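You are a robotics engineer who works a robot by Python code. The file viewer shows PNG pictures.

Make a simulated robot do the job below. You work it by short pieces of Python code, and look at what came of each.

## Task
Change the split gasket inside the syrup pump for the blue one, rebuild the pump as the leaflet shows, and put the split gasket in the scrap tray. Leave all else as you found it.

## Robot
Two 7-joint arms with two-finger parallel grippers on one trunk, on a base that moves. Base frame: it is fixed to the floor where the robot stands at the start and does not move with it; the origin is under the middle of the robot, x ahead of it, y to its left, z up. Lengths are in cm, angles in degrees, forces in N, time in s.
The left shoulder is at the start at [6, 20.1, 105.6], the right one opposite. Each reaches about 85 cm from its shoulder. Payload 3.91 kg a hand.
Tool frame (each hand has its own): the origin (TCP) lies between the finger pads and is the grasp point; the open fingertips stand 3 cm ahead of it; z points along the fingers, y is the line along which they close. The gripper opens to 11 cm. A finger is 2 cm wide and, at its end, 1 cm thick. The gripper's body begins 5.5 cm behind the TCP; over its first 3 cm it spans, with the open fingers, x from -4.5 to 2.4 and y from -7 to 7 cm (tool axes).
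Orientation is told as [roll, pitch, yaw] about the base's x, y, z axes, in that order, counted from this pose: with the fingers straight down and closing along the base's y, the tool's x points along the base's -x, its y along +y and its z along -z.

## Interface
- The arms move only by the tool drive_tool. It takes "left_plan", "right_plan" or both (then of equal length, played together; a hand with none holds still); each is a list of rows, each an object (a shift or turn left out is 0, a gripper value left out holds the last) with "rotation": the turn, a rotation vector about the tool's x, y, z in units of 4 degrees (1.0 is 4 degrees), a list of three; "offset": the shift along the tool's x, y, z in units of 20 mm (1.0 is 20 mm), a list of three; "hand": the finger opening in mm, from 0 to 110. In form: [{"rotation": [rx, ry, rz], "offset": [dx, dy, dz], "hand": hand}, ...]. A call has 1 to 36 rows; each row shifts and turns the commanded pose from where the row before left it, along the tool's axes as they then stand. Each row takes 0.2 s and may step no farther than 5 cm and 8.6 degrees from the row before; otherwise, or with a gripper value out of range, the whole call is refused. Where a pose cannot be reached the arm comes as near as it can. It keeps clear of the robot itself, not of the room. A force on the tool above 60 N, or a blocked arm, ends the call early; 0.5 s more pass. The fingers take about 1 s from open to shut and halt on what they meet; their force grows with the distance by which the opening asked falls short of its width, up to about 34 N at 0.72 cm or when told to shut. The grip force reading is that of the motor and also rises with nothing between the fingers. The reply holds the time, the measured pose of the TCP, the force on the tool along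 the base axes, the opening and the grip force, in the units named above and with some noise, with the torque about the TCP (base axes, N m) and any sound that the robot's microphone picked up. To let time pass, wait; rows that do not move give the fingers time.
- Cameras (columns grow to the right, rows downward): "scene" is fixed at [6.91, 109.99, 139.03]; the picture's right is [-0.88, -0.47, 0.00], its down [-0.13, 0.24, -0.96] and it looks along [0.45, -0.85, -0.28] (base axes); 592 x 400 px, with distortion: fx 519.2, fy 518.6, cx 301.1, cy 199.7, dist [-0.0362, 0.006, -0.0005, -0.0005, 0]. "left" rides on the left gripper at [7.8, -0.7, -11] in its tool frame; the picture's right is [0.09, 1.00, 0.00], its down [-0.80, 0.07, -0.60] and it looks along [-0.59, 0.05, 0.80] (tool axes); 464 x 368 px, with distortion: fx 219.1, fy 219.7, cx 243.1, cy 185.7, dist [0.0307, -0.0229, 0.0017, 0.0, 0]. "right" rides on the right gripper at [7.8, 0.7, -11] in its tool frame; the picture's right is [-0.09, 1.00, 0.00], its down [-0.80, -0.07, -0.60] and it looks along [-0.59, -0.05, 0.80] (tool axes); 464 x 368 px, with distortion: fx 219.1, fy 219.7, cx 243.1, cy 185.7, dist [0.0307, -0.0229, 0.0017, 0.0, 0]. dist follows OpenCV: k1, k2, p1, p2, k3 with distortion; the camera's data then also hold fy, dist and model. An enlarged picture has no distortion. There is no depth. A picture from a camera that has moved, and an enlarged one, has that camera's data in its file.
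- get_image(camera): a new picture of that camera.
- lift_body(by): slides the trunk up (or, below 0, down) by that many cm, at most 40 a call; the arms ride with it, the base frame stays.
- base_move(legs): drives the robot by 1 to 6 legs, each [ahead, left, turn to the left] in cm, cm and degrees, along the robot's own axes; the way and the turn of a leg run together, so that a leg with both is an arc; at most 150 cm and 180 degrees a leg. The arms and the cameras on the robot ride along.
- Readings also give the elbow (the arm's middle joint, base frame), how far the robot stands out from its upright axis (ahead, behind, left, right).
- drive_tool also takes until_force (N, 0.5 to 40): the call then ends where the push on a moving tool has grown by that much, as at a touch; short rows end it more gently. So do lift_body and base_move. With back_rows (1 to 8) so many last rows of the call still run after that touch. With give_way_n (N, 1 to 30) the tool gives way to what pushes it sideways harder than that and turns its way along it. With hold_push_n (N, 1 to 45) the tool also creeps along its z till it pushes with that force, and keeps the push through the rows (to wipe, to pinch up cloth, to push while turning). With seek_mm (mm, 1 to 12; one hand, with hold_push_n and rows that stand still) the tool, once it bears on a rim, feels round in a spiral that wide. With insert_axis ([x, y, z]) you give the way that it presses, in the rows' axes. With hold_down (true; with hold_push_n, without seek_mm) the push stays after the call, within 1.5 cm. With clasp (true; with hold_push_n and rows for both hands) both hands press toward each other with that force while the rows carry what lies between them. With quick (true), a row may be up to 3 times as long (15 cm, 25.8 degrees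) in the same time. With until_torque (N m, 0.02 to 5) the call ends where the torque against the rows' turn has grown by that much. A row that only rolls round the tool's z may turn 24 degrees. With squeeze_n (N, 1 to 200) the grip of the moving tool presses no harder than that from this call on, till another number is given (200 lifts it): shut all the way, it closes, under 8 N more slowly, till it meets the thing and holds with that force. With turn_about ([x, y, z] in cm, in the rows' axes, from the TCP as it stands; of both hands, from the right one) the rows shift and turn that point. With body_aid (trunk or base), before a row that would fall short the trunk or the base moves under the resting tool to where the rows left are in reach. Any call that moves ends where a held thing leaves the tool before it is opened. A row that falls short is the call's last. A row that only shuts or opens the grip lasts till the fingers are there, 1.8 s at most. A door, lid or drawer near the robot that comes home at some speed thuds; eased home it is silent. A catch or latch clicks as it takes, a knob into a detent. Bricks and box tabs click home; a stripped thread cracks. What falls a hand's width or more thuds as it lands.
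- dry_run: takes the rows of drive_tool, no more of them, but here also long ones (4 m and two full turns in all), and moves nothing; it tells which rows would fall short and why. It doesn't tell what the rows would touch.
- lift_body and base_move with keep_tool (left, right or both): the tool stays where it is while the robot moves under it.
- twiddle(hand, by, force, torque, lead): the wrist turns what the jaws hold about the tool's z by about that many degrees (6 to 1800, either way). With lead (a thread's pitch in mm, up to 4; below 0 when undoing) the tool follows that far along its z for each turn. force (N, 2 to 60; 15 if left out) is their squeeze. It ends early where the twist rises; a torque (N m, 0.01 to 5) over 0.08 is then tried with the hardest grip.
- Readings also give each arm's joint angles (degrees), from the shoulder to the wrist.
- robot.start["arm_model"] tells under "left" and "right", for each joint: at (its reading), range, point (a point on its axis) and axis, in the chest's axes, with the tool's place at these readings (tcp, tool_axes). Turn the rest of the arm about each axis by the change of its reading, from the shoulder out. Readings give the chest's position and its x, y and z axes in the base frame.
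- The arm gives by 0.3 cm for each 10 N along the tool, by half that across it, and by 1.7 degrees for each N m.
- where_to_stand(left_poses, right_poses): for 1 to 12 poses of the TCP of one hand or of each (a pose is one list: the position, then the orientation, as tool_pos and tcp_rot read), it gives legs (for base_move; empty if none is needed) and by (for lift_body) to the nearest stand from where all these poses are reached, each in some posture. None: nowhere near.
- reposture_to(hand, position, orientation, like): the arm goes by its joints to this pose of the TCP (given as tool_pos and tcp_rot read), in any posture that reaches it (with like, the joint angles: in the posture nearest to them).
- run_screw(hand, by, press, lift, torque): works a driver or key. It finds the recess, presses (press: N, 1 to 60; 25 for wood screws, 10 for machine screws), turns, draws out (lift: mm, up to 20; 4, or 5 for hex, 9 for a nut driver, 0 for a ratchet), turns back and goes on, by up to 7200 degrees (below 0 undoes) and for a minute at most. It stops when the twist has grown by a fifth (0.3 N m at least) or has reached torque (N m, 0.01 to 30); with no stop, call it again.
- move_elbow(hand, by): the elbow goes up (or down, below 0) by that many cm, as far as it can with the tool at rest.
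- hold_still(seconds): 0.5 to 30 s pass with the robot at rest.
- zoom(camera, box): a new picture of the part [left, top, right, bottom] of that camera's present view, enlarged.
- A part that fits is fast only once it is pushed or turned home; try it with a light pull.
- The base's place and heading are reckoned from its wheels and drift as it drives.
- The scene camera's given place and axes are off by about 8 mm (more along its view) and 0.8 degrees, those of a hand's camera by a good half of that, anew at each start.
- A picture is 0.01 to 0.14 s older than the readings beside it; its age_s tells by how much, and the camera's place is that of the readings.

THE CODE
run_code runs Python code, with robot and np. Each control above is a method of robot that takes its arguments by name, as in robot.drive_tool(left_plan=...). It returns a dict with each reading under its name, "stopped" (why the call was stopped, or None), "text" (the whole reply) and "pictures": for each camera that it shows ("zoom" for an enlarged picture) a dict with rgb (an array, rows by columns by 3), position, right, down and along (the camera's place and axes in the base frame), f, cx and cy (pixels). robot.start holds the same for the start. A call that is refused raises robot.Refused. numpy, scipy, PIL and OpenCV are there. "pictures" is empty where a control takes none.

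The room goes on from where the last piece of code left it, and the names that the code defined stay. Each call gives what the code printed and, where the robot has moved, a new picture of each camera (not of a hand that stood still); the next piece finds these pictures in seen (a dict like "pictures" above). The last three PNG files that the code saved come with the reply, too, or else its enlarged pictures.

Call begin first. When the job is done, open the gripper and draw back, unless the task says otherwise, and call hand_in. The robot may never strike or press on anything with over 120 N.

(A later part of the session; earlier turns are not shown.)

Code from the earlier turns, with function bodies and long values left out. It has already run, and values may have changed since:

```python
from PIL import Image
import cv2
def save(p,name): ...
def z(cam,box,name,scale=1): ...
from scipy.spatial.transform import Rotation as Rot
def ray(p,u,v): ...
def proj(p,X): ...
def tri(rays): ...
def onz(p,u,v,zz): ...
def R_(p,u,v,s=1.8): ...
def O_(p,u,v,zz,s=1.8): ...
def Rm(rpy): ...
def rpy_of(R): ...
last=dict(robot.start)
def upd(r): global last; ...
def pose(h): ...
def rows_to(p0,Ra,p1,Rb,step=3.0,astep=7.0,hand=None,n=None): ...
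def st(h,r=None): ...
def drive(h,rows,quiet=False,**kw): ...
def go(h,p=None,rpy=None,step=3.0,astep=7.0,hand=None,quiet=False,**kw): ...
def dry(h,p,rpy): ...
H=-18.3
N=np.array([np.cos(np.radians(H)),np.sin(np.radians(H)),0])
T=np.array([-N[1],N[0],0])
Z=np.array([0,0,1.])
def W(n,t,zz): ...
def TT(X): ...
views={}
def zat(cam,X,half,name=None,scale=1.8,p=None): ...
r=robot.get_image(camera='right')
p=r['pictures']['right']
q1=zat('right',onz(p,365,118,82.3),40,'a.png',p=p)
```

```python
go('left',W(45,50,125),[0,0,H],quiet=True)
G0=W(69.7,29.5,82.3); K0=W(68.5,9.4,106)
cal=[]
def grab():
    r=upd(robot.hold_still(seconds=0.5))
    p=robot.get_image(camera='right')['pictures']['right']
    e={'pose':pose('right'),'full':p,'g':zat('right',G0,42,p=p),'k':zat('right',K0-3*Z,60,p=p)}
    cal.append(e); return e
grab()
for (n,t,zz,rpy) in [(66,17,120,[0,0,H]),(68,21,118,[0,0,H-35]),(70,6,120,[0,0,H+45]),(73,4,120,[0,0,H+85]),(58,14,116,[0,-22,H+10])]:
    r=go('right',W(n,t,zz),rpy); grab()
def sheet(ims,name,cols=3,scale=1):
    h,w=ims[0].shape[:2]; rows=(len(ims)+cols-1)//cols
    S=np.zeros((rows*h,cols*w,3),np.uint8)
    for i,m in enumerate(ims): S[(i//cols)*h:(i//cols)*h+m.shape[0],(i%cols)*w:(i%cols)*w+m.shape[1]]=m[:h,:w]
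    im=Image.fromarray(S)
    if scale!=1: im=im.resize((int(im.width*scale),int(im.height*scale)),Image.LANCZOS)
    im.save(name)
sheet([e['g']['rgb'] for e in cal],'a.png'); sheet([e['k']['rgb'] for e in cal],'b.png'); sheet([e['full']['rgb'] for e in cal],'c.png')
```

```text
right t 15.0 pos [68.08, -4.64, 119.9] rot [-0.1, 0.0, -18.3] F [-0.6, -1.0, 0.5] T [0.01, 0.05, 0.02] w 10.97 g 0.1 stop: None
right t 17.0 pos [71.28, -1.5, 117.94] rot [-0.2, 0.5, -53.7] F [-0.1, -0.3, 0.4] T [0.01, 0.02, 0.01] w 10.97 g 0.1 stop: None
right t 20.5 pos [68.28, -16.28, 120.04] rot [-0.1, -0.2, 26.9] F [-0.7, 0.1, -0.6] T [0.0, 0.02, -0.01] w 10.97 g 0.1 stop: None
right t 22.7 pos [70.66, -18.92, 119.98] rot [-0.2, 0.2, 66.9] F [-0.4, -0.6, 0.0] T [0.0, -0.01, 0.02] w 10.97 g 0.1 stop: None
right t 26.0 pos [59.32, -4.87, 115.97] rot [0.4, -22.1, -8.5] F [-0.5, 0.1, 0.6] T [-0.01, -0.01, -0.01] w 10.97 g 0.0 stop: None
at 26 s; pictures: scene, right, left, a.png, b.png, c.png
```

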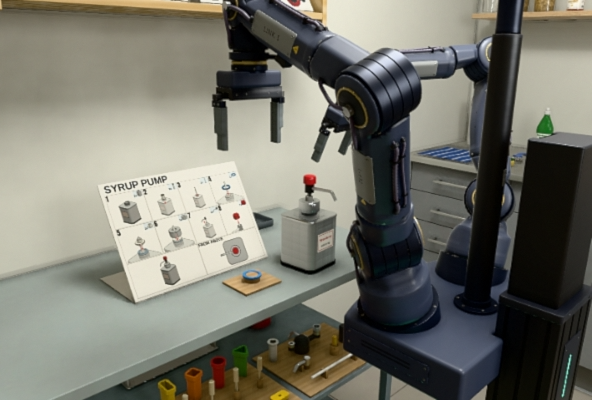

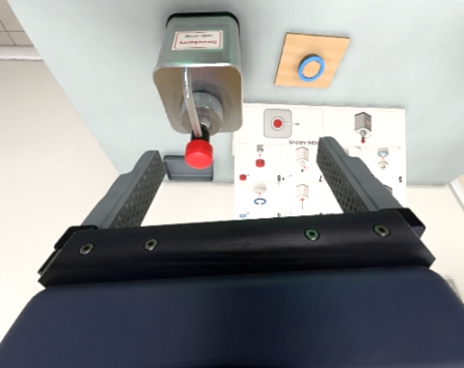

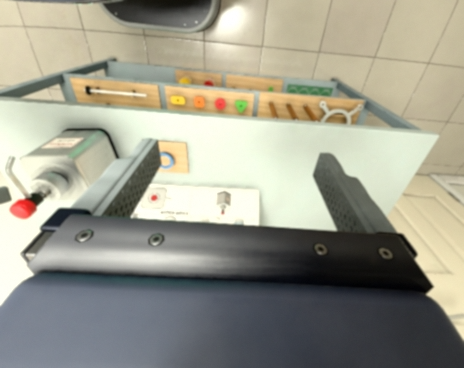

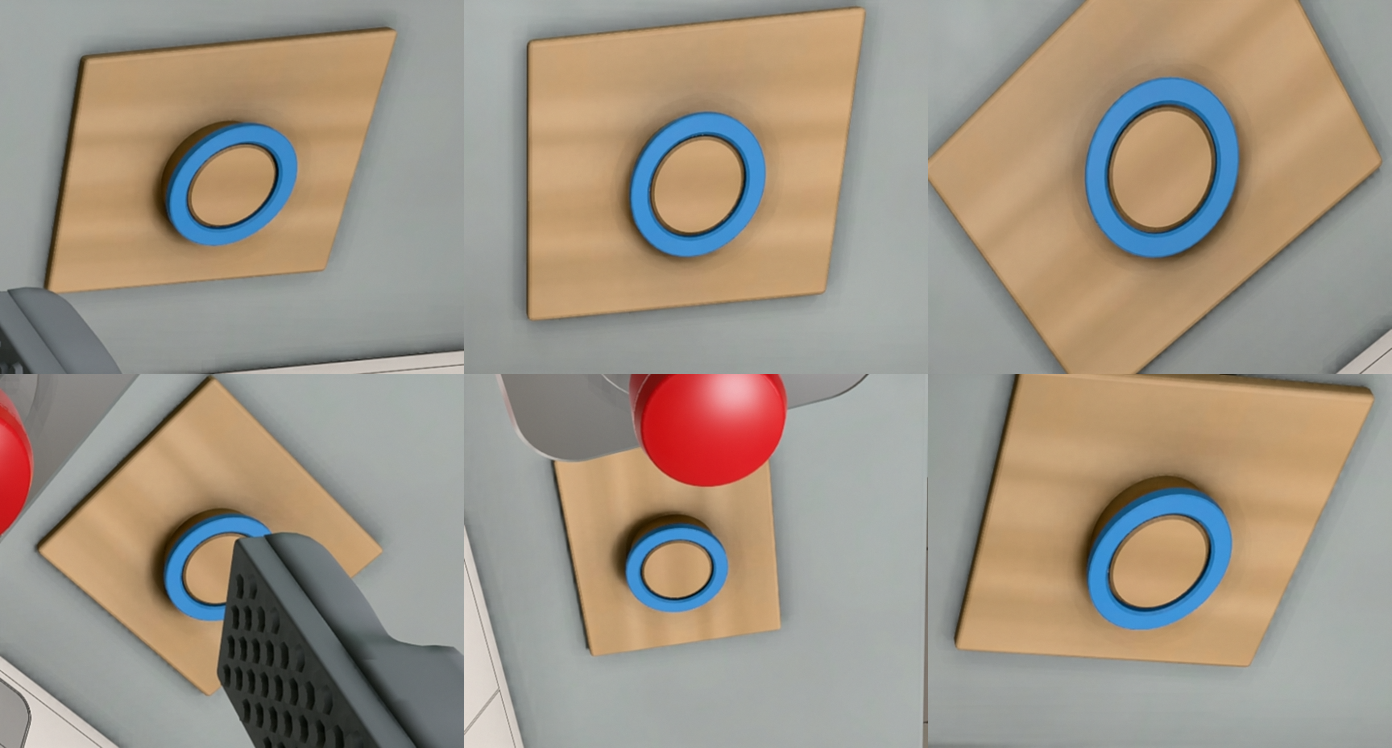

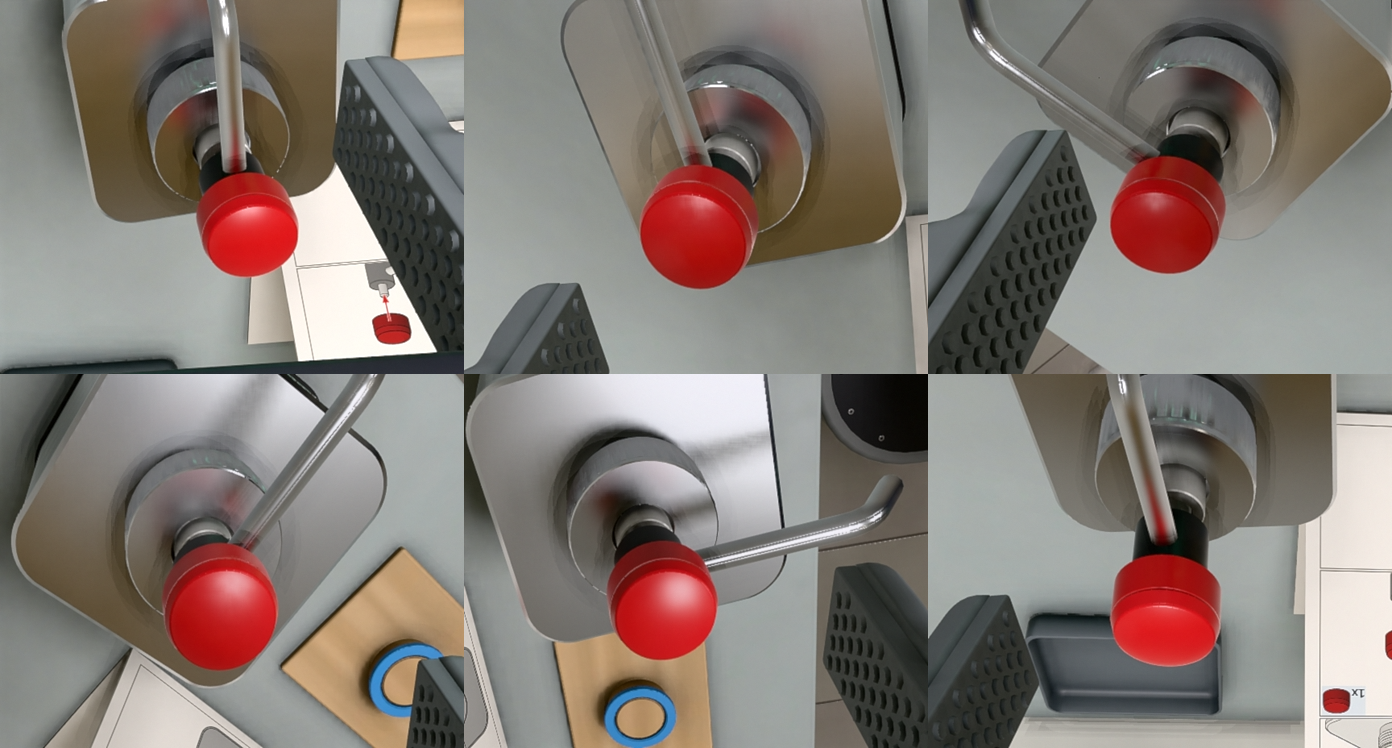

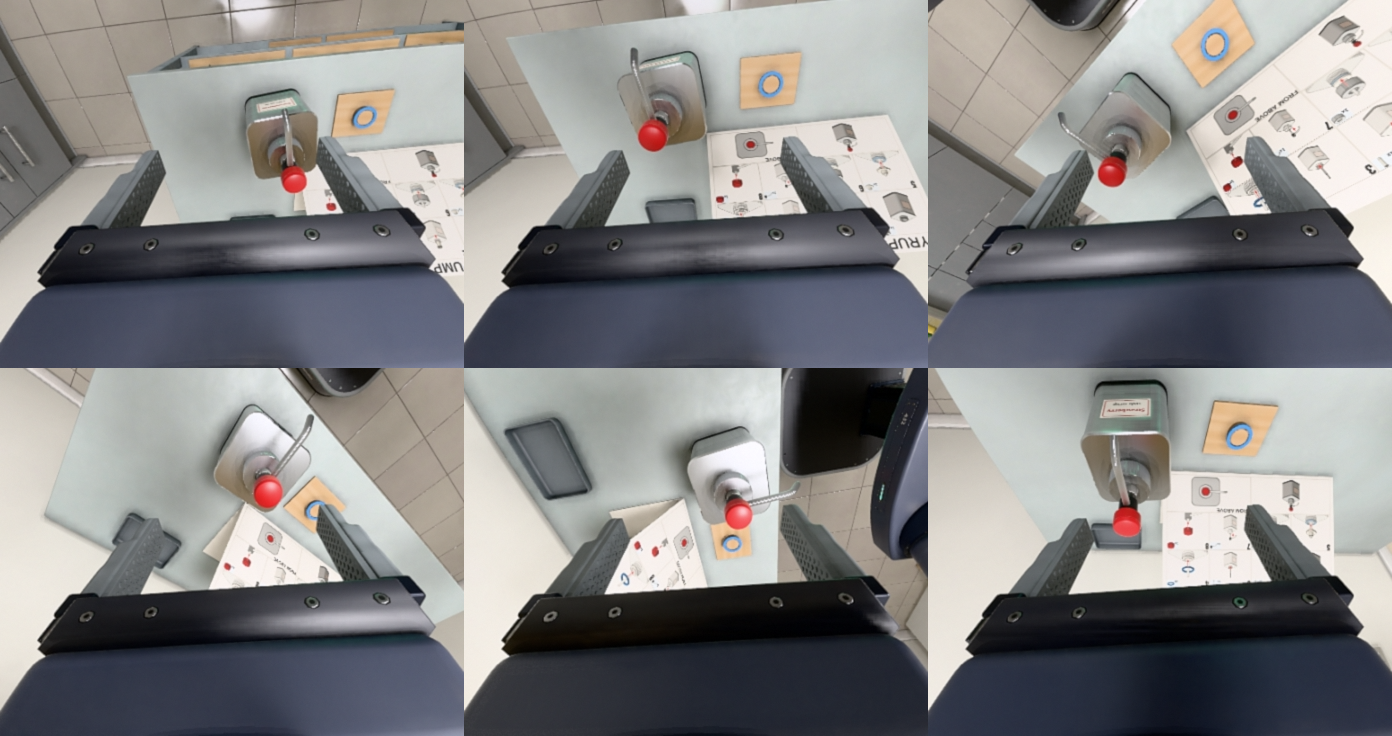

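```python
from scipy.optimize import least_squares
from scipy import ndimage as ndi
def camR(p): 
    M=np.array([p['right'],p['down'],p['along']],float).T
    U,_,Vt=np.linalg.svd(M); return U@Vt
def mask_red(im):
    f=im.astype(float); return (f[...,0]-np.maximum(f[...,1],f[...,2]))/(f[...,0]+25)>0.42
def mask_blue(im):
    f=im.astype(float); return (f[...,2]-f[...,0])>45
def biggest(m,op=1):
    m=ndi.binary_fill_holes(m)
    if op: m=ndi.binary_opening(m,iterations=op)
    l,n=ndi.label(m); s=ndi.sum(m,l,range(1,n+1)); return l==(np.argmax(s)+1)
ANG=np.radians(np.arange(0,360,15)); DIRS=np.stack([np.cos(ANG),np.sin(ANG)],1)
def support(m):
    v,u=np.nonzero(m); return (np.stack([u,v],1)@DIRS.T).max(0)+0.3
TH=np.radians(np.arange(0,360,3)); CIR=np.stack([np.cos(TH),np.sin(TH),0*TH],1)
def circ(c,r,zz): return np.array([c[0],c[1],zz])+r*CIR
def pj(q,pos,R,X):
    c=(X-pos)@R; return np.stack([q['f']*c[:,0]/c[:,2]+q['cx'],q['f']*c[:,1]/c[:,2]+q['cy']],1)
obs=[];vis=[]
for i,e in enumerate(cal):
    ps=[e['full'],e['g'],e['k']]
    e['pos']=np.mean([p['position'] for p in ps],0); e['R']=Rot.from_matrix([camR(p) for p in ps]).mean().as_matrix()
    print(i,np.std([p['position'] for p in ps],0).round(3))
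    mk=biggest(mask_red(e['k']['rgb']),4); obs.append((i,'k',support(mk)))
    v=e['k']['rgb'].copy(); v[mk&~ndi.binary_erosion(mk)]=[0,255,0]; vis.append(v)
    if i!=3: obs.append((i,'g',support(biggest(mask_blue(e['g']['rgb'])))))
sheet(vis,'a.png')
def corr(pos,R,x): return pos+R@x[:3], R@Rot.from_rotvec(np.radians(x[3:6])).as_matrix()
def knob_pts(k): return np.vstack([circ(k[:2],k[2],k[3]),circ(k[:2],k[2],k[4]),circ(k[:2],k[5],k[6])])
def ring_pts(g): return np.vstack([circ(g[:2],g[2],g[3]),circ(g[:2],g[2],g[3]-0.4)])
def res(x):
    out=[]
    for i,kind,s in obs:
        e=cal[i]; pos,R=corr(e['pos'],e['R'],x[:6]); pos,R=corr(pos,R,x[17+6*i:23+6*i])
        P=pj(e[kind],pos,R,knob_pts(x[6:13]) if kind=='k' else ring_pts(x[13:17]))
        out.append(((P@DIRS.T).max(0)-s)/1.5)
    out.append(x[:3]/0.4); out.append(x[3:6]/0.5)
    out.append((x[17:].reshape(-1,6)/np.array([.03,.03,.03,.08,.08,.08])).ravel())
    return np.concatenate(out)
x0=np.r_[np.zeros(6),K0[:2],1.7,104.5,106,1.5,106.8,G0[:2],2.4,82.3,np.zeros(6*len(cal))]
sol=least_squares(res,x0); x=sol.x
sd=np.sqrt(np.diag(np.linalg.inv(sol.jac.T@sol.jac)))
print('cam',x[:6].round(3),sd[:6].round(3)); print('knob',x[6:13].round(2),TT([x[6],x[7],0]),sd[6:13].round(2)); print('ring',x[13:17].round(2),TT([x[13],x[14],0]),sd[13:17].round(2))
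print(x[17:].reshape(-1,6).round(2)); print(np.sqrt(np.mean((res(x)[:len(obs)*24]*1.5)**2)))
CX={'right':x[:6].copy()}
```

```text
0 [0. 0. 0.]
1 [0. 0. 0.]
2 [0. 0. 0.]
3 [0. 0. 0.]
4 [0. 0. 0.]
5 [0. 0. 0.]
cam [ 0.329  0.016  0.01  -0.35   0.352  0.468] [0.074 0.126 0.165 0.12  0.137 0.148]
knob [ 69.12 -12.1    1.72 103.57 105.45   1.68 105.7 ] [69.42 10.21  0.  ] [0.04 0.04 0.01 0.17 0.23 0.02 0.18]
ring [76.    6.69  2.43 82.79] [70.05 30.22  0.  ] [0.08 0.1  0.01 0.26]
[[-0.    0.02 -0.    0.04  0.06 -0.07]
 [-0.02  0.   -0.01  0.02 -0.    0.01]
 [ 0.01 -0.03  0.01  0.04  0.02  0.06]
 [-0.    0.01  0.01 -0.03 -0.01 -0.  ]
 [ 0.01 -0.   -0.    0.01  0.    0.01]
 [ 0.01  0.   -0.   -0.09 -0.06  0.  ]]
1.1384178730662091
at 26 s; pictures: a.png
```

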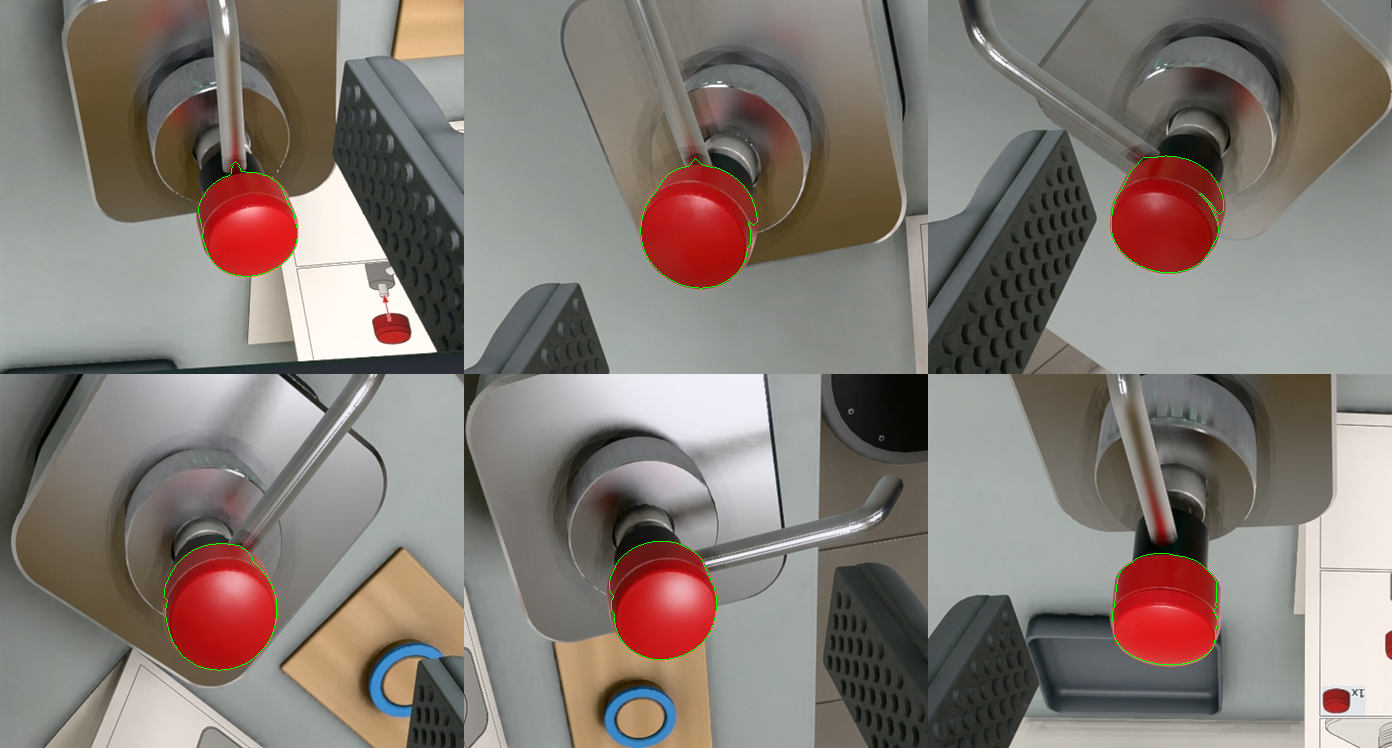

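```python
def mask_red(im,th=0.25):
    f=im.astype(float); return (f[...,0]-np.maximum(f[...,1],f[...,2]))/(f[...,0]+25)>th
def opn(m,r):
    k=cv2.getStructuringElement(cv2.MORPH_ELLIPSE,(2*r+1,2*r+1))
    return cv2.morphologyEx(m.astype(np.uint8),cv2.MORPH_OPEN,k)>0
obs=[];vis=[]
for i,e in enumerate(cal):
    f=e['k']['rgb'].astype(float)
    m=mask_red(e['k']['rgb'])&(f[...,1]-f[...,2]<12)
    mk=biggest(opn(ndi.binary_fill_holes(m),25),0); obs.append((i,'k',support(mk)))
    v=e['k']['rgb'].copy(); v[mk&~ndi.binary_erosion(mk)]=[0,255,0]; vis.append(v)
    if i!=3: obs.append((i,'g',support(biggest(mask_blue(e['g']['rgb'])))))
sheet(vis,'a.png')
x0[11]=1.5;x0[12]=106.0; x0[9]=103.6; x0[10]=105.2
sol=least_squares(res,x0); x=sol.x
sd=np.sqrt(np.diag(np.linalg.inv(sol.jac.T@sol.jac)))
print('cam',x[:6].round(3),sd[:6].round(3)); print('knob',x[6:13].round(2),TT([x[6],x[7],0]),sd[6:13].round(2)); print('ring',x[13:17].round(2),TT([x[13],x[14],0]),sd[13:17].round(2))
print(np.sqrt(np.mean((res(x)[:len(obs)*24]*1.5)**2)))
CX={'right':x[:6].copy()}
AX=np.array([x[6],x[7],0]); GX=np.array([x[13],x[14],0])
SBOX=[262,165,358,230]
s0=z('scene',SBOX,'b.png',2)
print({k:v for k,v in s0.items() if k!='rgb'})
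for zz in range(94,108): print(zz,(proj(s0,AX+zz*Z)*2+0.5).round(0),end='; ')
```

```text
cam [ 0.217 -0.027  0.167 -0.344  0.505  0.361] [0.073 0.125 0.165 0.12  0.137 0.148]
knob [ 69.17 -12.16   1.76 103.61 105.24   1.66 105.66] [69.49 10.18  0.  ] [0.04 0.04 0.01 0.17 0.22 0.02 0.18]
ring [75.94  6.63  2.42 82.8 ] [70.02 30.13  0.  ] [0.08 0.1  0.01 0.26]
0.5139317668023579
{'position': array([  6.91, 109.99, 139.03]), 'right': array([-0.8811, -0.473 ,  0.    ]), 'down': array([-0.1315,  0.2449, -0.9606]), 'along': array([ 0.4544, -0.8463, -0.2779]), 'f': 3180.6, 'cx': 241.4, 'cy': 213.0, 'age_s': 0.037}
94 [612. 654.]; 95 [612. 612.]; 96 [613. 570.]; 97 [613. 527.]; 98 [613. 485.]; 99 [613. 442.]; 100 [614. 399.]; 101 [614. 356.]; 102 [614. 313.]; 103 [614. 270.]; 104 [615. 226.]; 105 [615. 183.]; 106 [615. 139.]; 107 [616.  95.];
at 26 s; pictures: a.png, b.png
```

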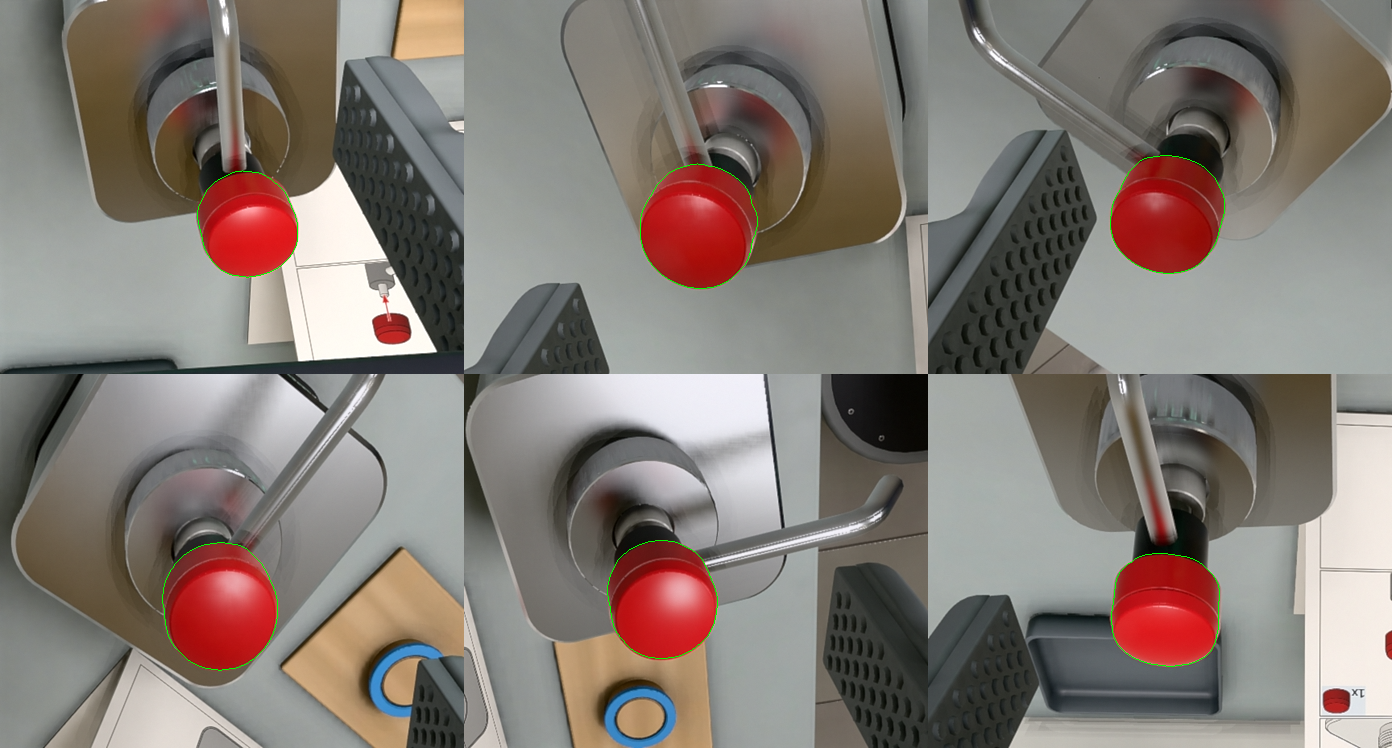

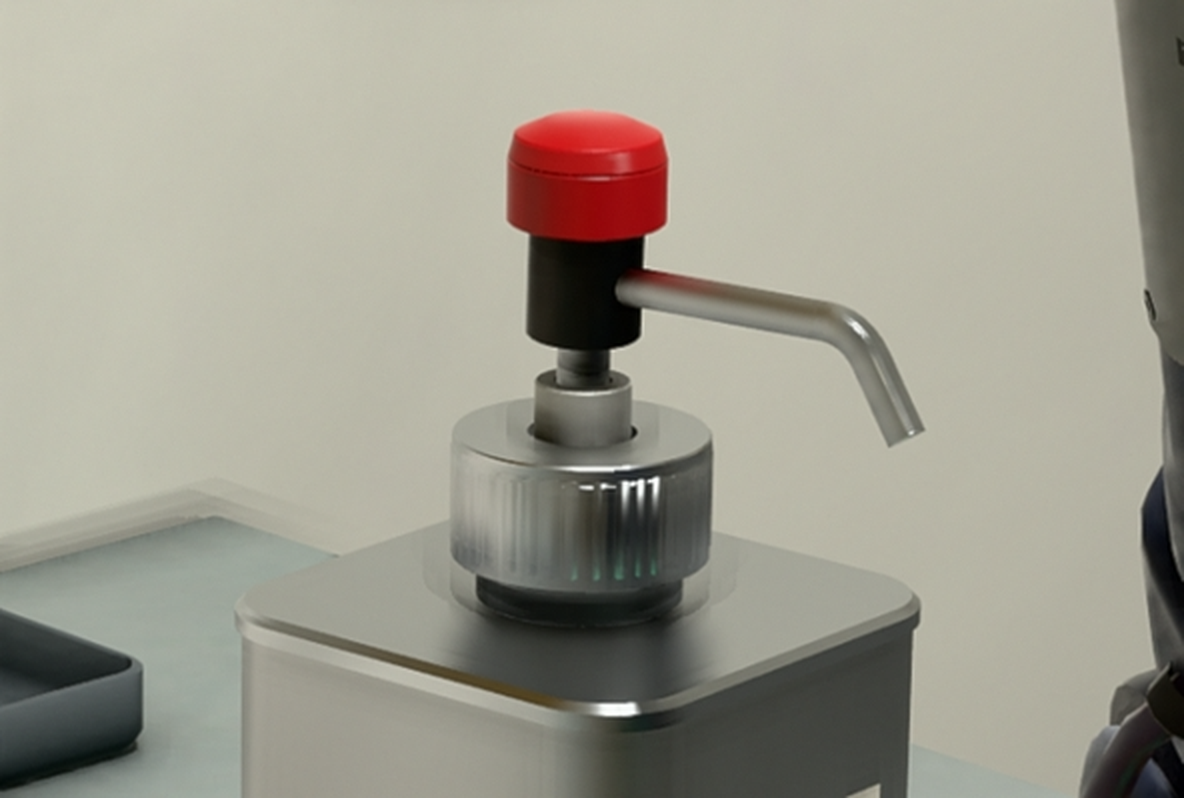

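```python
def fix(p,cam='right'):
    q=dict(p); pos,R=corr(np.array(p['position'],float),camR(p),CX[cam])
    q['position']=pos; q['right'],q['down'],q['along']=R[:,0],R[:,1],R[:,2]; return q
def overlay(q,pts_list,name,scale=2,cols=None):
    im=np.array(Image.fromarray(q['rgb']).resize((q['rgb'].shape[1]*scale,q['rgb'].shape[0]*scale),Image.LANCZOS))
    cs=cols or [(0,255,0),(255,255,0),(0,255,255),(255,0,255),(255,128,0),(255,255,255)]
    for k,P in enumerate(pts_list):
        for X in P:
            u,v=(proj(q,X)+0.5)*scale-0.5
            if abs(u)<1e4 and abs(v)<1e4: cv2.circle(im,(int(round(u)),int(round(v))),1,cs[k%len(cs)],-1)
    if name: Image.fromarray(im).save(name)
    return im
def finger_pts(h):
    p,R=pose(h); w=last[h+'_width']/2; P=[]
    for s_ in (-1,1):
        for a in np.linspace(-1,1,9): P.append([a,s_*w,3])
        for a in np.linspace(-2,3,16): P+= [[1,s_*w,a],[-1,s_*w,a]]
    return p+np.array(P)@R.T
r=go('right',AX+117*Z-3*N,[0,0,H],hand=50)
r=upd(robot.hold_still(seconds=0.5))
q=fix(z('right',[160,90,320,220],'a.png'))
overlay(q,[finger_pts('right'),circ(AX,1.76,103.61)[::3],circ(AX,2.9,98.67)[::2]],'a.png')
```

```text
right t 27.9 pos [66.52, -11.34, 116.99] rot [-0.1, 0.1, -18.4] F [-0.1, -0.1, -0.4] T [-0.03, -0.01, -0.02] w 5.03 g 0.0 stop: None
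at 28 s; pictures: scene, right, a.png
```

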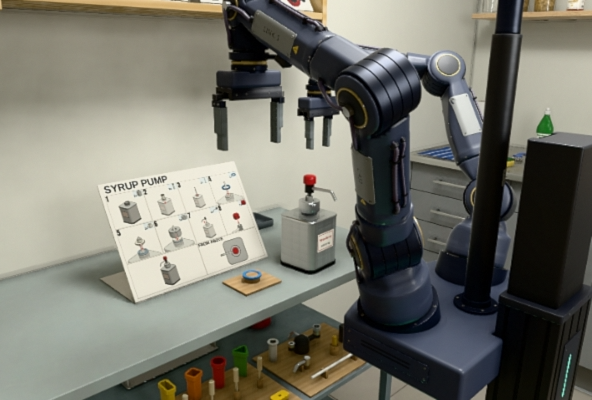

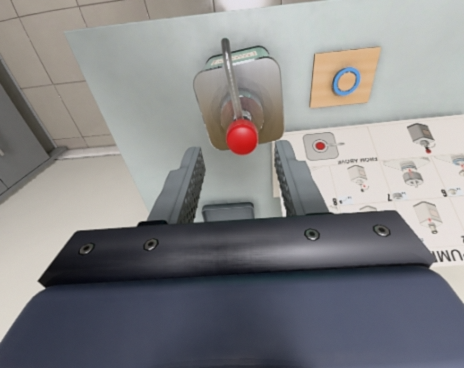

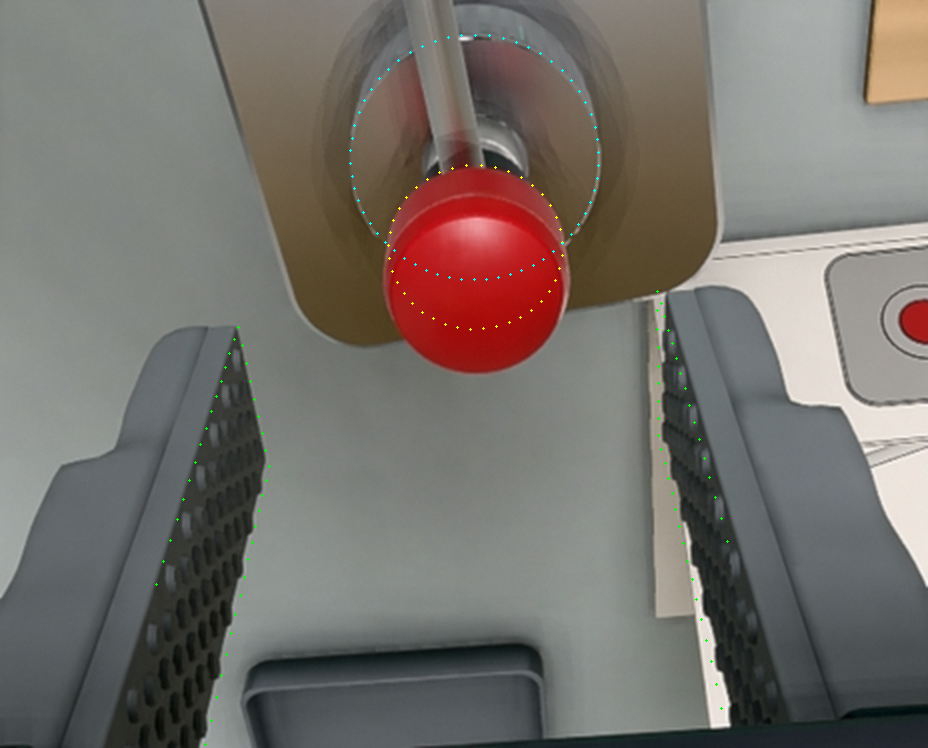

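```python
def meas(h,n=3):
    P=[];Rr=[];F=[];Tq=[]
    for i in range(n):
        r=upd(robot.hold_still(seconds=0.5)); P.append(r[h+'_tool_pos']); Rr.append(Rm(r[h+'_tcp_rot'])); F.append(r[h+'_force']); Tq.append(r[h+'_wrist_torque'])
    P=np.array(P); R=Rot.from_matrix(Rr).mean().as_matrix()
    last[h+'_tool_pos']=P.mean(0).round(3).tolist(); last[h+'_tcp_rot']=rpy_of(R).round(2).tolist()
    last[h+'_force']=np.mean(F,0).round(2).tolist(); last[h+'_wrist_torque']=np.mean(Tq,0).round(3).tolist()
    return P
def exact(h,p,rpy,tol=0.04,it=3,**kw):
    r=go(h,p,rpy,quiet=True,**kw)
    if r['stopped']: st(h,r); return r
    for i in range(it):
        meas(h,2); p0,Ra=pose(h)
        e=np.linalg.norm(p0-p); ea=np.degrees(np.linalg.norm(Rot.from_matrix(Ra.T@Rm(rpy)).as_rotvec()))
        if e<tol and ea<0.2: break
        r=go(h,p,rpy,quiet=True)
        if r['stopped']: st(h,r); return r
    else: meas(h,2)
    st(h); print('   err',(pose(h)[0]-p).round(2)); return r
print(meas('right',6))
r=exact('right',AX+111*Z,[0,0,H],hand=55)
print(meas('right',4))
```

```text
[[ 66.52 -11.33 116.99]
 [ 66.52 -11.33 116.99]
 [ 66.52 -11.33 116.99]
 [ 66.52 -11.33 116.99]
 [ 66.52 -11.33 116.99]
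 [ 66.52 -11.33 116.99]]
right t 38.2 pos [69.055, -12.31, 111.005] rot [0.1, -0.2, -18.0] F [0.5, -0.1, -0.15] T [-0.025, 0.01, 0.01] w 5.51 g 0.0 stop: None
   err [-0.11 -0.15  0.  ]
[[ 69.05 -12.31 111.  ]
 [ 69.06 -12.31 111.  ]
 [ 69.06 -12.31 111.  ]
 [ 69.05 -12.31 111.  ]]
at 40 s; pictures: scene, right
```

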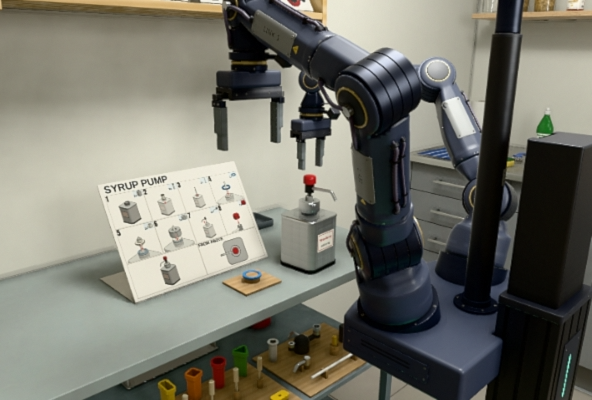

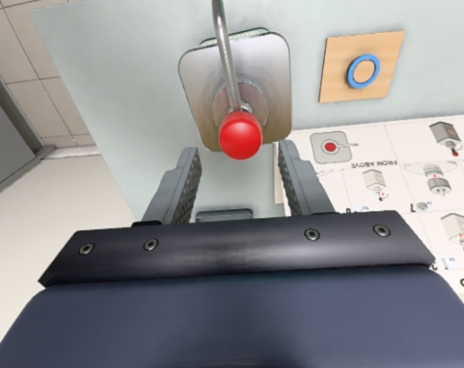

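```python
def step(h,d,n=1,quiet=True,**kw):
    p0,Ra=pose(h); rows=rows_to(p0,Ra,p0+np.array(d,float),Ra,n=n)
    return drive(h,rows,quiet=quiet,**kw)
for d in [(0,0,0),(0,0,0),(0.05,0,0),(0.05,0,0),(0,0.05,0),(0,0.05,0),(0,0.05,0),(0,0,0),(0,0,1),(0,0,-1),(0,0,0)]:
    r=step('right',d); print(d,r['time_s'],r['right_tool_pos'],r['right_tcp_rot'],r['right_joint angles'],r['chest position'])
```

```text
(0, 0, 0) 40.5 [69.06, -12.31, 111.0] [0.1, -0.2, -18.0] [-11.6, 38.7, 28.9, 69.3, -33.4, 89.2, 40.9] [22.84, 7.66, 105.66]
(0, 0, 0) 40.8 [69.05, -12.31, 111.0] [0.1, -0.2, -18.0] [-11.6, 38.7, 28.9, 69.3, -33.4, 89.2, 40.9] [22.84, 7.66, 105.66]
(0.05, 0, 0) 41.1 [69.06, -12.31, 111.0] [0.1, -0.2, -18.0] [-11.6, 38.7, 28.9, 69.3, -33.4, 89.2, 40.9] [22.84, 7.66, 105.66]
(0.05, 0, 0) 41.6 [69.3, -12.19, 110.91] [0.1, -0.2, -18.0] [-11.7, 38.9, 28.9, 68.8, -33.5, 89.3, 40.8] [22.85, 7.66, 105.66]
(0, 0.05, 0) 42.3 [69.04, -12.13, 110.91] [0.1, -0.2, -18.0] [-11.7, 38.8, 28.9, 69.3, -33.4, 89.1, 41.0] [22.84, 7.66, 105.66]
(0, 0.05, 0) 42.8 [69.15, -12.18, 111.14] [0.1, -0.2, -18.0] [-11.8, 38.8, 28.9, 69.1, -33.4, 89.2, 41.0] [22.84, 7.66, 105.66]
(0, 0.05, 0) 43.1 [69.15, -12.17, 111.14] [0.1, -0.2, -18.0] [-11.8, 38.8, 28.9, 69.1, -33.4, 89.2, 41.0] [22.84, 7.66, 105.66]
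(0, 0, 0) 43.4 [69.15, -12.17, 111.13] [0.1, -0.2, -18.0] [-11.8, 38.8, 28.9, 69.1, -33.4, 89.2, 41.0] [22.84, 7.66, 105.66]
(0, 0, 1) 44.1 [69.07, -11.93, 111.93] [0.1, -0.2, -18.0] [-12.4, 38.6, 28.9, 67.7, -33.2, 90.8, 40.8] [22.84, 7.66, 105.66]
(0, 0, -1) 44.7 [69.3, -12.09, 110.88] [0.1, -0.1, -18.0] [-11.9, 38.8, 28.6, 69.2, -33.3, 89.1, 41.0] [22.85, 7.66, 105.66]
(0, 0, 0) 45.0 [69.29, -12.09, 110.89] [0.1, -0.2, -18.0] [-11.9, 38.8, 28.6, 69.2, -33.3, 89.1, 41.0] [22.84, 7.66, 105.66]
at 45 s; pictures: scene
```

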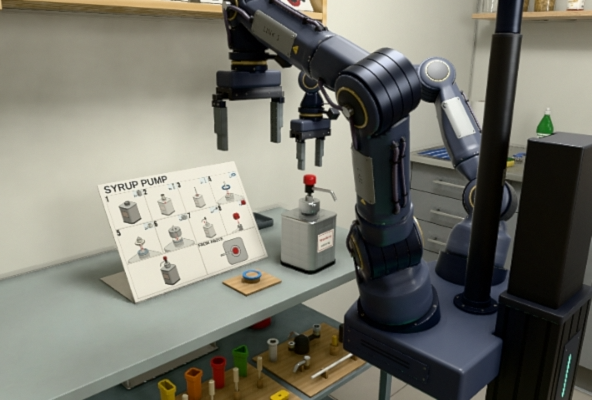

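```python
CMD={'right':[np.array([69.17,-12.06,110.96]),Rm([0.1,-0.2,-18.0]),6],'left':[pose('left')[0],pose('left')[1],1]}
def resync(h): CMD[h]=[pose(h)[0],pose(h)[1],1]
def drive(h,rows,quiet=False,free=True,**kw):
    r=upd(robot.drive_tool(**{h+'_plan':rows},**kw))
    p,R,k=CMD[h]; p=p.copy(); p_start=p.copy()
    for row in rows:
        p=p+R@np.array(row.get('offset',[0,0,0]),float)*2
        R=R@Rot.from_rotvec(np.radians(np.array(row.get('rotation',[0,0,0]),float)*4)).as_matrix()
    pm,Rmm=pose(h)
    if r['stopped'] or np.linalg.norm(pm-p)>0.8 or 'hold_push_n' in kw or 'give_way_n' in kw:
        resync(h)
    else:
        if free and np.linalg.norm(p-p_start)>0.15:
            k=min(k+1,6); p=p+(pm-p)/k
            R=R@Rot.from_rotvec(Rot.from_matrix(R.T@Rmm).as_rotvec()/min(k,3)).as_matrix()
        CMD[h]=[p,R,k]
    if not quiet or r['stopped']: st(h,r)
    return r
def go(h,p=None,rpy=None,step=3.0,astep=7.0,hand=None,quiet=False,n=None,**kw):
    p0,Ra,_=CMD[h]
    p1=p0 if p is None else np.array(p,float)
    Rb=Ra if rpy is None else (Rm(rpy) if np.ndim(rpy)==1 else rpy)
    rows=rows_to(p0,Ra,p1,Rb,step,astep,hand,n)
    for i in range(0,len(rows),36):
        r=drive(h,rows[i:i+36],quiet=quiet,**kw)
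        if r['stopped']: break
    return r
def rel(h,d,**kw): return go(h,CMD[h][0]+np.array(d,float),**kw)
def exact(h,p,rpy=None,tol=0.07,tolz=0.15,it=12,**kw):
    p=np.array(p,float); r=go(h,p,rpy,quiet=True,**kw)
    for i in range(it):
        if r['stopped']: return r
        e=pose(h)[0]-p
        if np.linalg.norm(e[:2])<tol and abs(e[2])<tolz: break
        go(h,p+0.25*Z,rpy,quiet=True); 
        e=pose(h)[0]-p
        if np.linalg.norm(e[:2])<tol and abs(e[2])<tolz: break
        r=go(h,p,rpy,quiet=True)
    st(h); print('   err',(pose(h)[0]-p).round(2),'tries',i); return r
def grip(h,w,quiet=False,**kw):
    r=drive(h,[{'hand':float(w)}],quiet=True,free=False,**kw)
    r=upd(robot.hold_still(seconds=0.6))
    if not quiet: st(h,r)
    return r
exact('right',AX+106.85*Z,[0,0,H],step=1.5)
F0=upd(robot.hold_still(seconds=1))['right_force']; print(F0)
q=fix(z('right',[170,100,310,215],'a.png'))
overlay(q,[finger_pts('right'),circ(AX,1.76,103.61)[::3]],'a.png')
s1=z('scene',SBOX,'b.png',2)
```

```text
right t 47.1 pos [69.19, -12.21, 106.9] rot [0.1, 0.0, -18.2] F [-0.4, 0.2, -0.2] T [0.03, 0.03, 0.01] w 5.51 g 0.1 stop: None
   err [ 0.02 -0.05  0.05] tries 1
[0.2, -0.5, 0.6]
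at 48 s; pictures: scene, right, a.png, b.png
```

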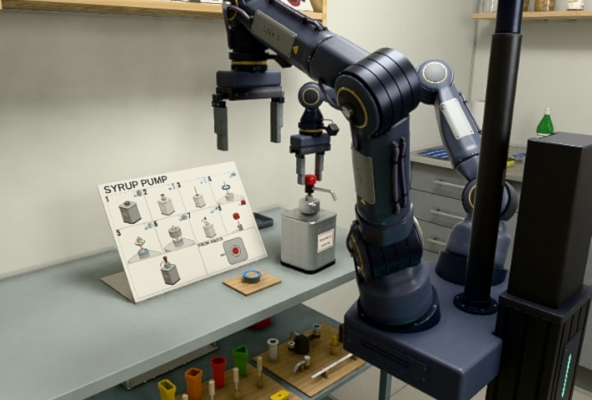

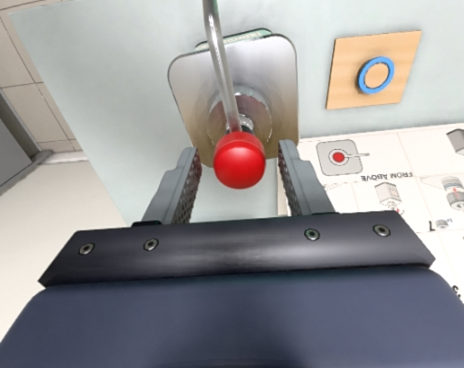

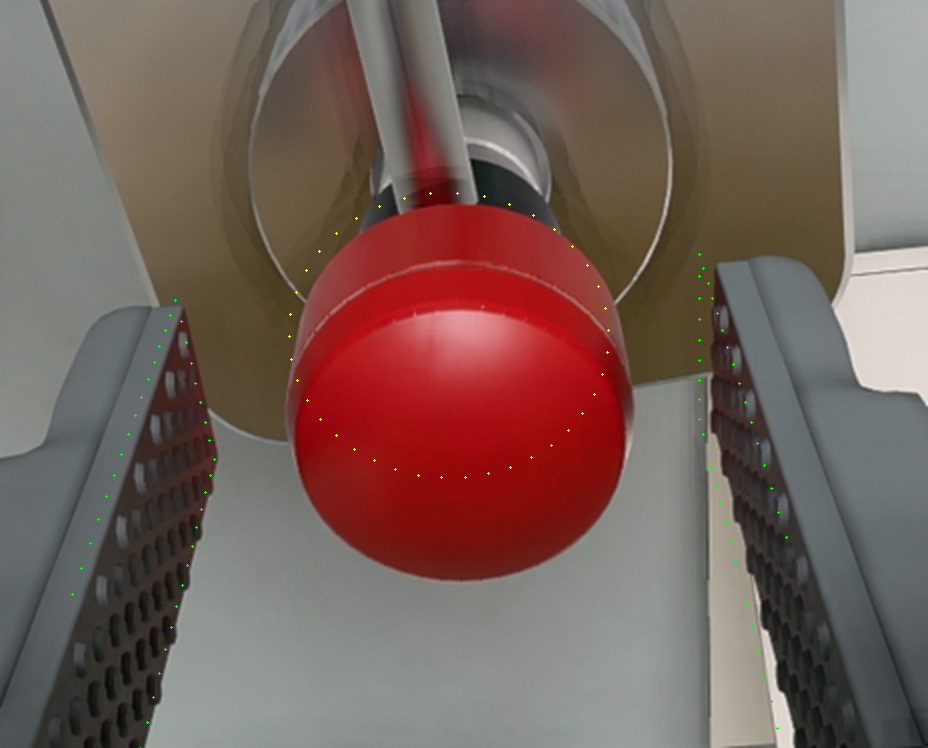

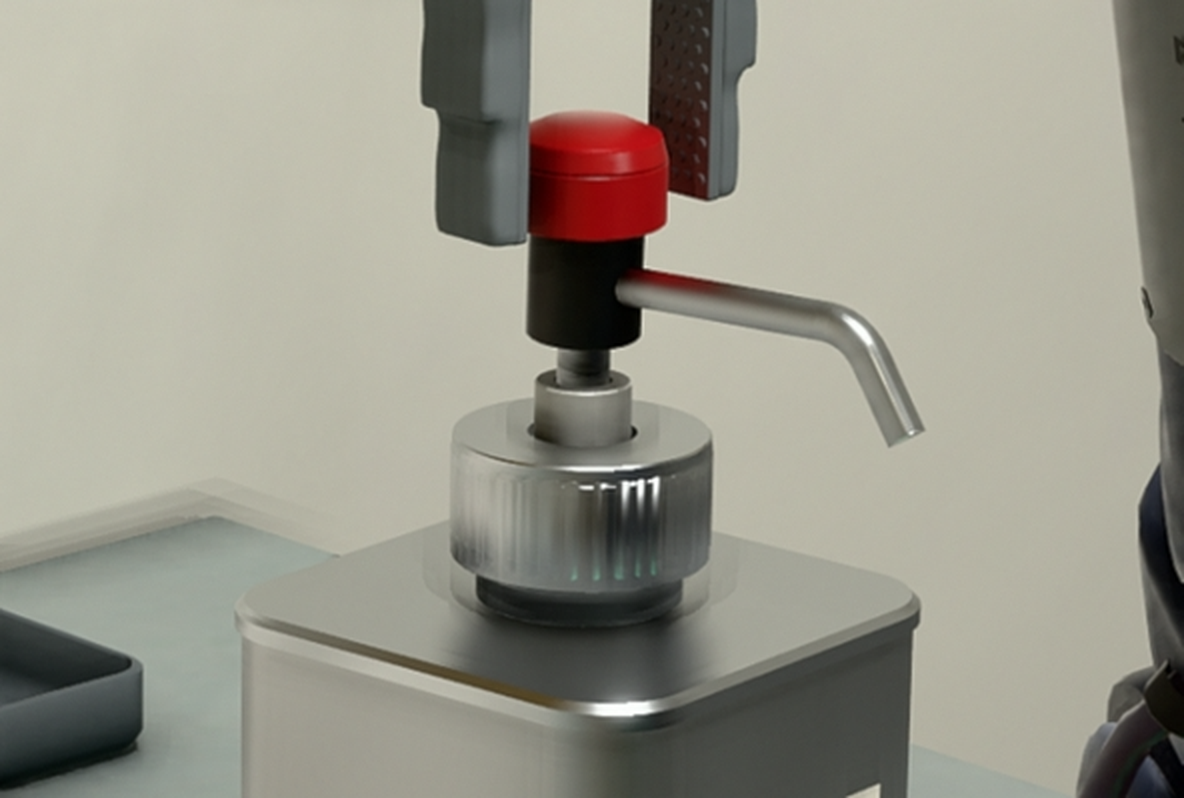

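```python
for e in cal:
    p,R=e['pose']; print((R.T@(e['pos']-p)).round(2), Rot.from_matrix(R.T@e['R']).as_euler('xyz',degrees=True).round(2))
p,R=pose('right')
for i in range(2):
    pp=robot.get_image(camera='right')['pictures']['right']
    print((R.T@(pp['position']-p)).round(2), Rot.from_matrix(R.T@camR(pp)).as_euler('xyz',degrees=True).round(2))
print(q['cx'],q['cy'],q['f'])
```

```text
[  7.75   0.78 -10.84] [-3.645e+01  3.000e-02  9.498e+01]
[  7.69   0.61 -10.96] [-3.644e+01 -9.000e-02  9.500e+01]
[  7.72   0.55 -11.04] [-3.647e+01 -8.000e-02  9.509e+01]
[  7.72   0.69 -10.99] [-3.645e+01  8.000e-02  9.510e+01]
[  7.81   0.62 -10.84] [-3.651e+01  8.000e-02  9.500e+01]
[  7.69   0.7  -10.86] [-36.45  -0.14  95.03]
[  7.67   0.73 -10.91] [-3.646e+01  8.000e-02  9.515e+01]
[  7.67   0.73 -10.91] [-3.646e+01  8.000e-02  9.515e+01]
242.0 278.5 715.7
at 48 s; pictures: none, as the robot has not moved
```

```python
MOUNT={'right':(np.array([7.8,0.7,-11]),Rot.from_euler('xyz',[-36.46,0,95.05],degrees=True).as_matrix())}
KN=x[6:13].copy()
def knob_support(q):
    f=q['rgb'].astype(float); m=mask_red(q['rgb'])&(f[...,1]-f[...,2]<12)
    return support(biggest(opn(ndi.binary_fill_holes(m),25),0))
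out=[]
for i in range(10):
    go('right',AX+(108+0.5*(i%2))*Z,[0,0,H],quiet=True)
    q=robot.zoom(camera='right',box=[180,100,300,195])['pictures']['zoom']; s=knob_support(q)
    p,R=pose('right'); c=CMD['right'][0]
    Rc=Rm([0,0,H])@MOUNT['right'][1]; pc_=AX+(108+0.5*(i%2))*Z+Rm([0,0,H])@MOUNT['right'][0]
    def rr(d):
        pos,RR=corr(pc_+d,Rc,CX['right']); return (pj(q,pos,RR,knob_pts(KN))@DIRS.T).max(0)-s
    d=least_squares(rr,np.zeros(3)).x
    tgt=AX+(108+0.5*(i%2))*Z
    out.append(np.r_[d,p-tgt,q['position']-pc_]); print(d.round(2),(p-tgt).round(2),(q['position']-pc_).round(2),last['right_tcp_rot'])
out=np.array(out); print(out.mean(0).round(2)); print(out.std(0).round(2)); print((out[:,3:6]-out[:,:3]).std(0),(out[:,6:]-out[:,:3]).std(0))
```

```text
[ 0.01 -0.03  0.05] [ 0.05  0.05 -0.04] [ 0.03 -0.07  0.03] [0.2, 0.0, -18.2]
[ 0.04 -0.09  0.08] [ 0.05 -0.08  0.06] [ 0.11 -0.06 -0.02] [0.1, 0.0, -18.2]
[-0.01 -0.15  0.09] [ 0.12 -0.1   0.12] [ 0.05 -0.15  0.09] [0.1, 0.0, -18.2]
[ 0.   -0.09  0.03] [ 0.06 -0.03 -0.07] [ 0.21 -0.01  0.07] [0.1, 0.0, -18.2]
[-0.07 -0.11  0.07] [-0.08 -0.03 -0.03] [ 0.08 -0.1  -0.09] [0.1, 0.0, -18.2]
[-0.05 -0.06  0.06] [-0.11  0.03 -0.06] [-0.19  0.17  0.02] [-0.3, -0.3, -18.3]
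[ 0.02 -0.08  0.01] [0.06 0.07 0.07] [ 0.02  0.02 -0.11] [-0.3, -0.3, -18.3]
[-0.03 -0.03  0.07] [ 0.01  0.08 -0.01] [ 0.16  0.04 -0.03] [0.0, 0.1, -18.4]
[-0.02 -0.07  0.07] [0.05 0.01 0.1 ] [ 0.14 -0.02 -0.02] [0.0, 0.2, -18.3]
[-0.02 -0.02 -0.02] [-0.02  0.04 -0.04] [ 0.03  0.02 -0.03] [0.0, 0.1, -18.3]
[-0.01 -0.07  0.05  0.02  0.    0.01  0.06 -0.01 -0.01]
[0.03 0.04 0.03 0.07 0.06 0.07 0.1  0.08 0.06]
[0.04769202 0.03402257 0.06049936] [0.09873143 0.06834547 0.06034235]
at 54 s; pictures: scene, right, 126_zoom.png, 128_zoom.png, 130_zoom.png
```

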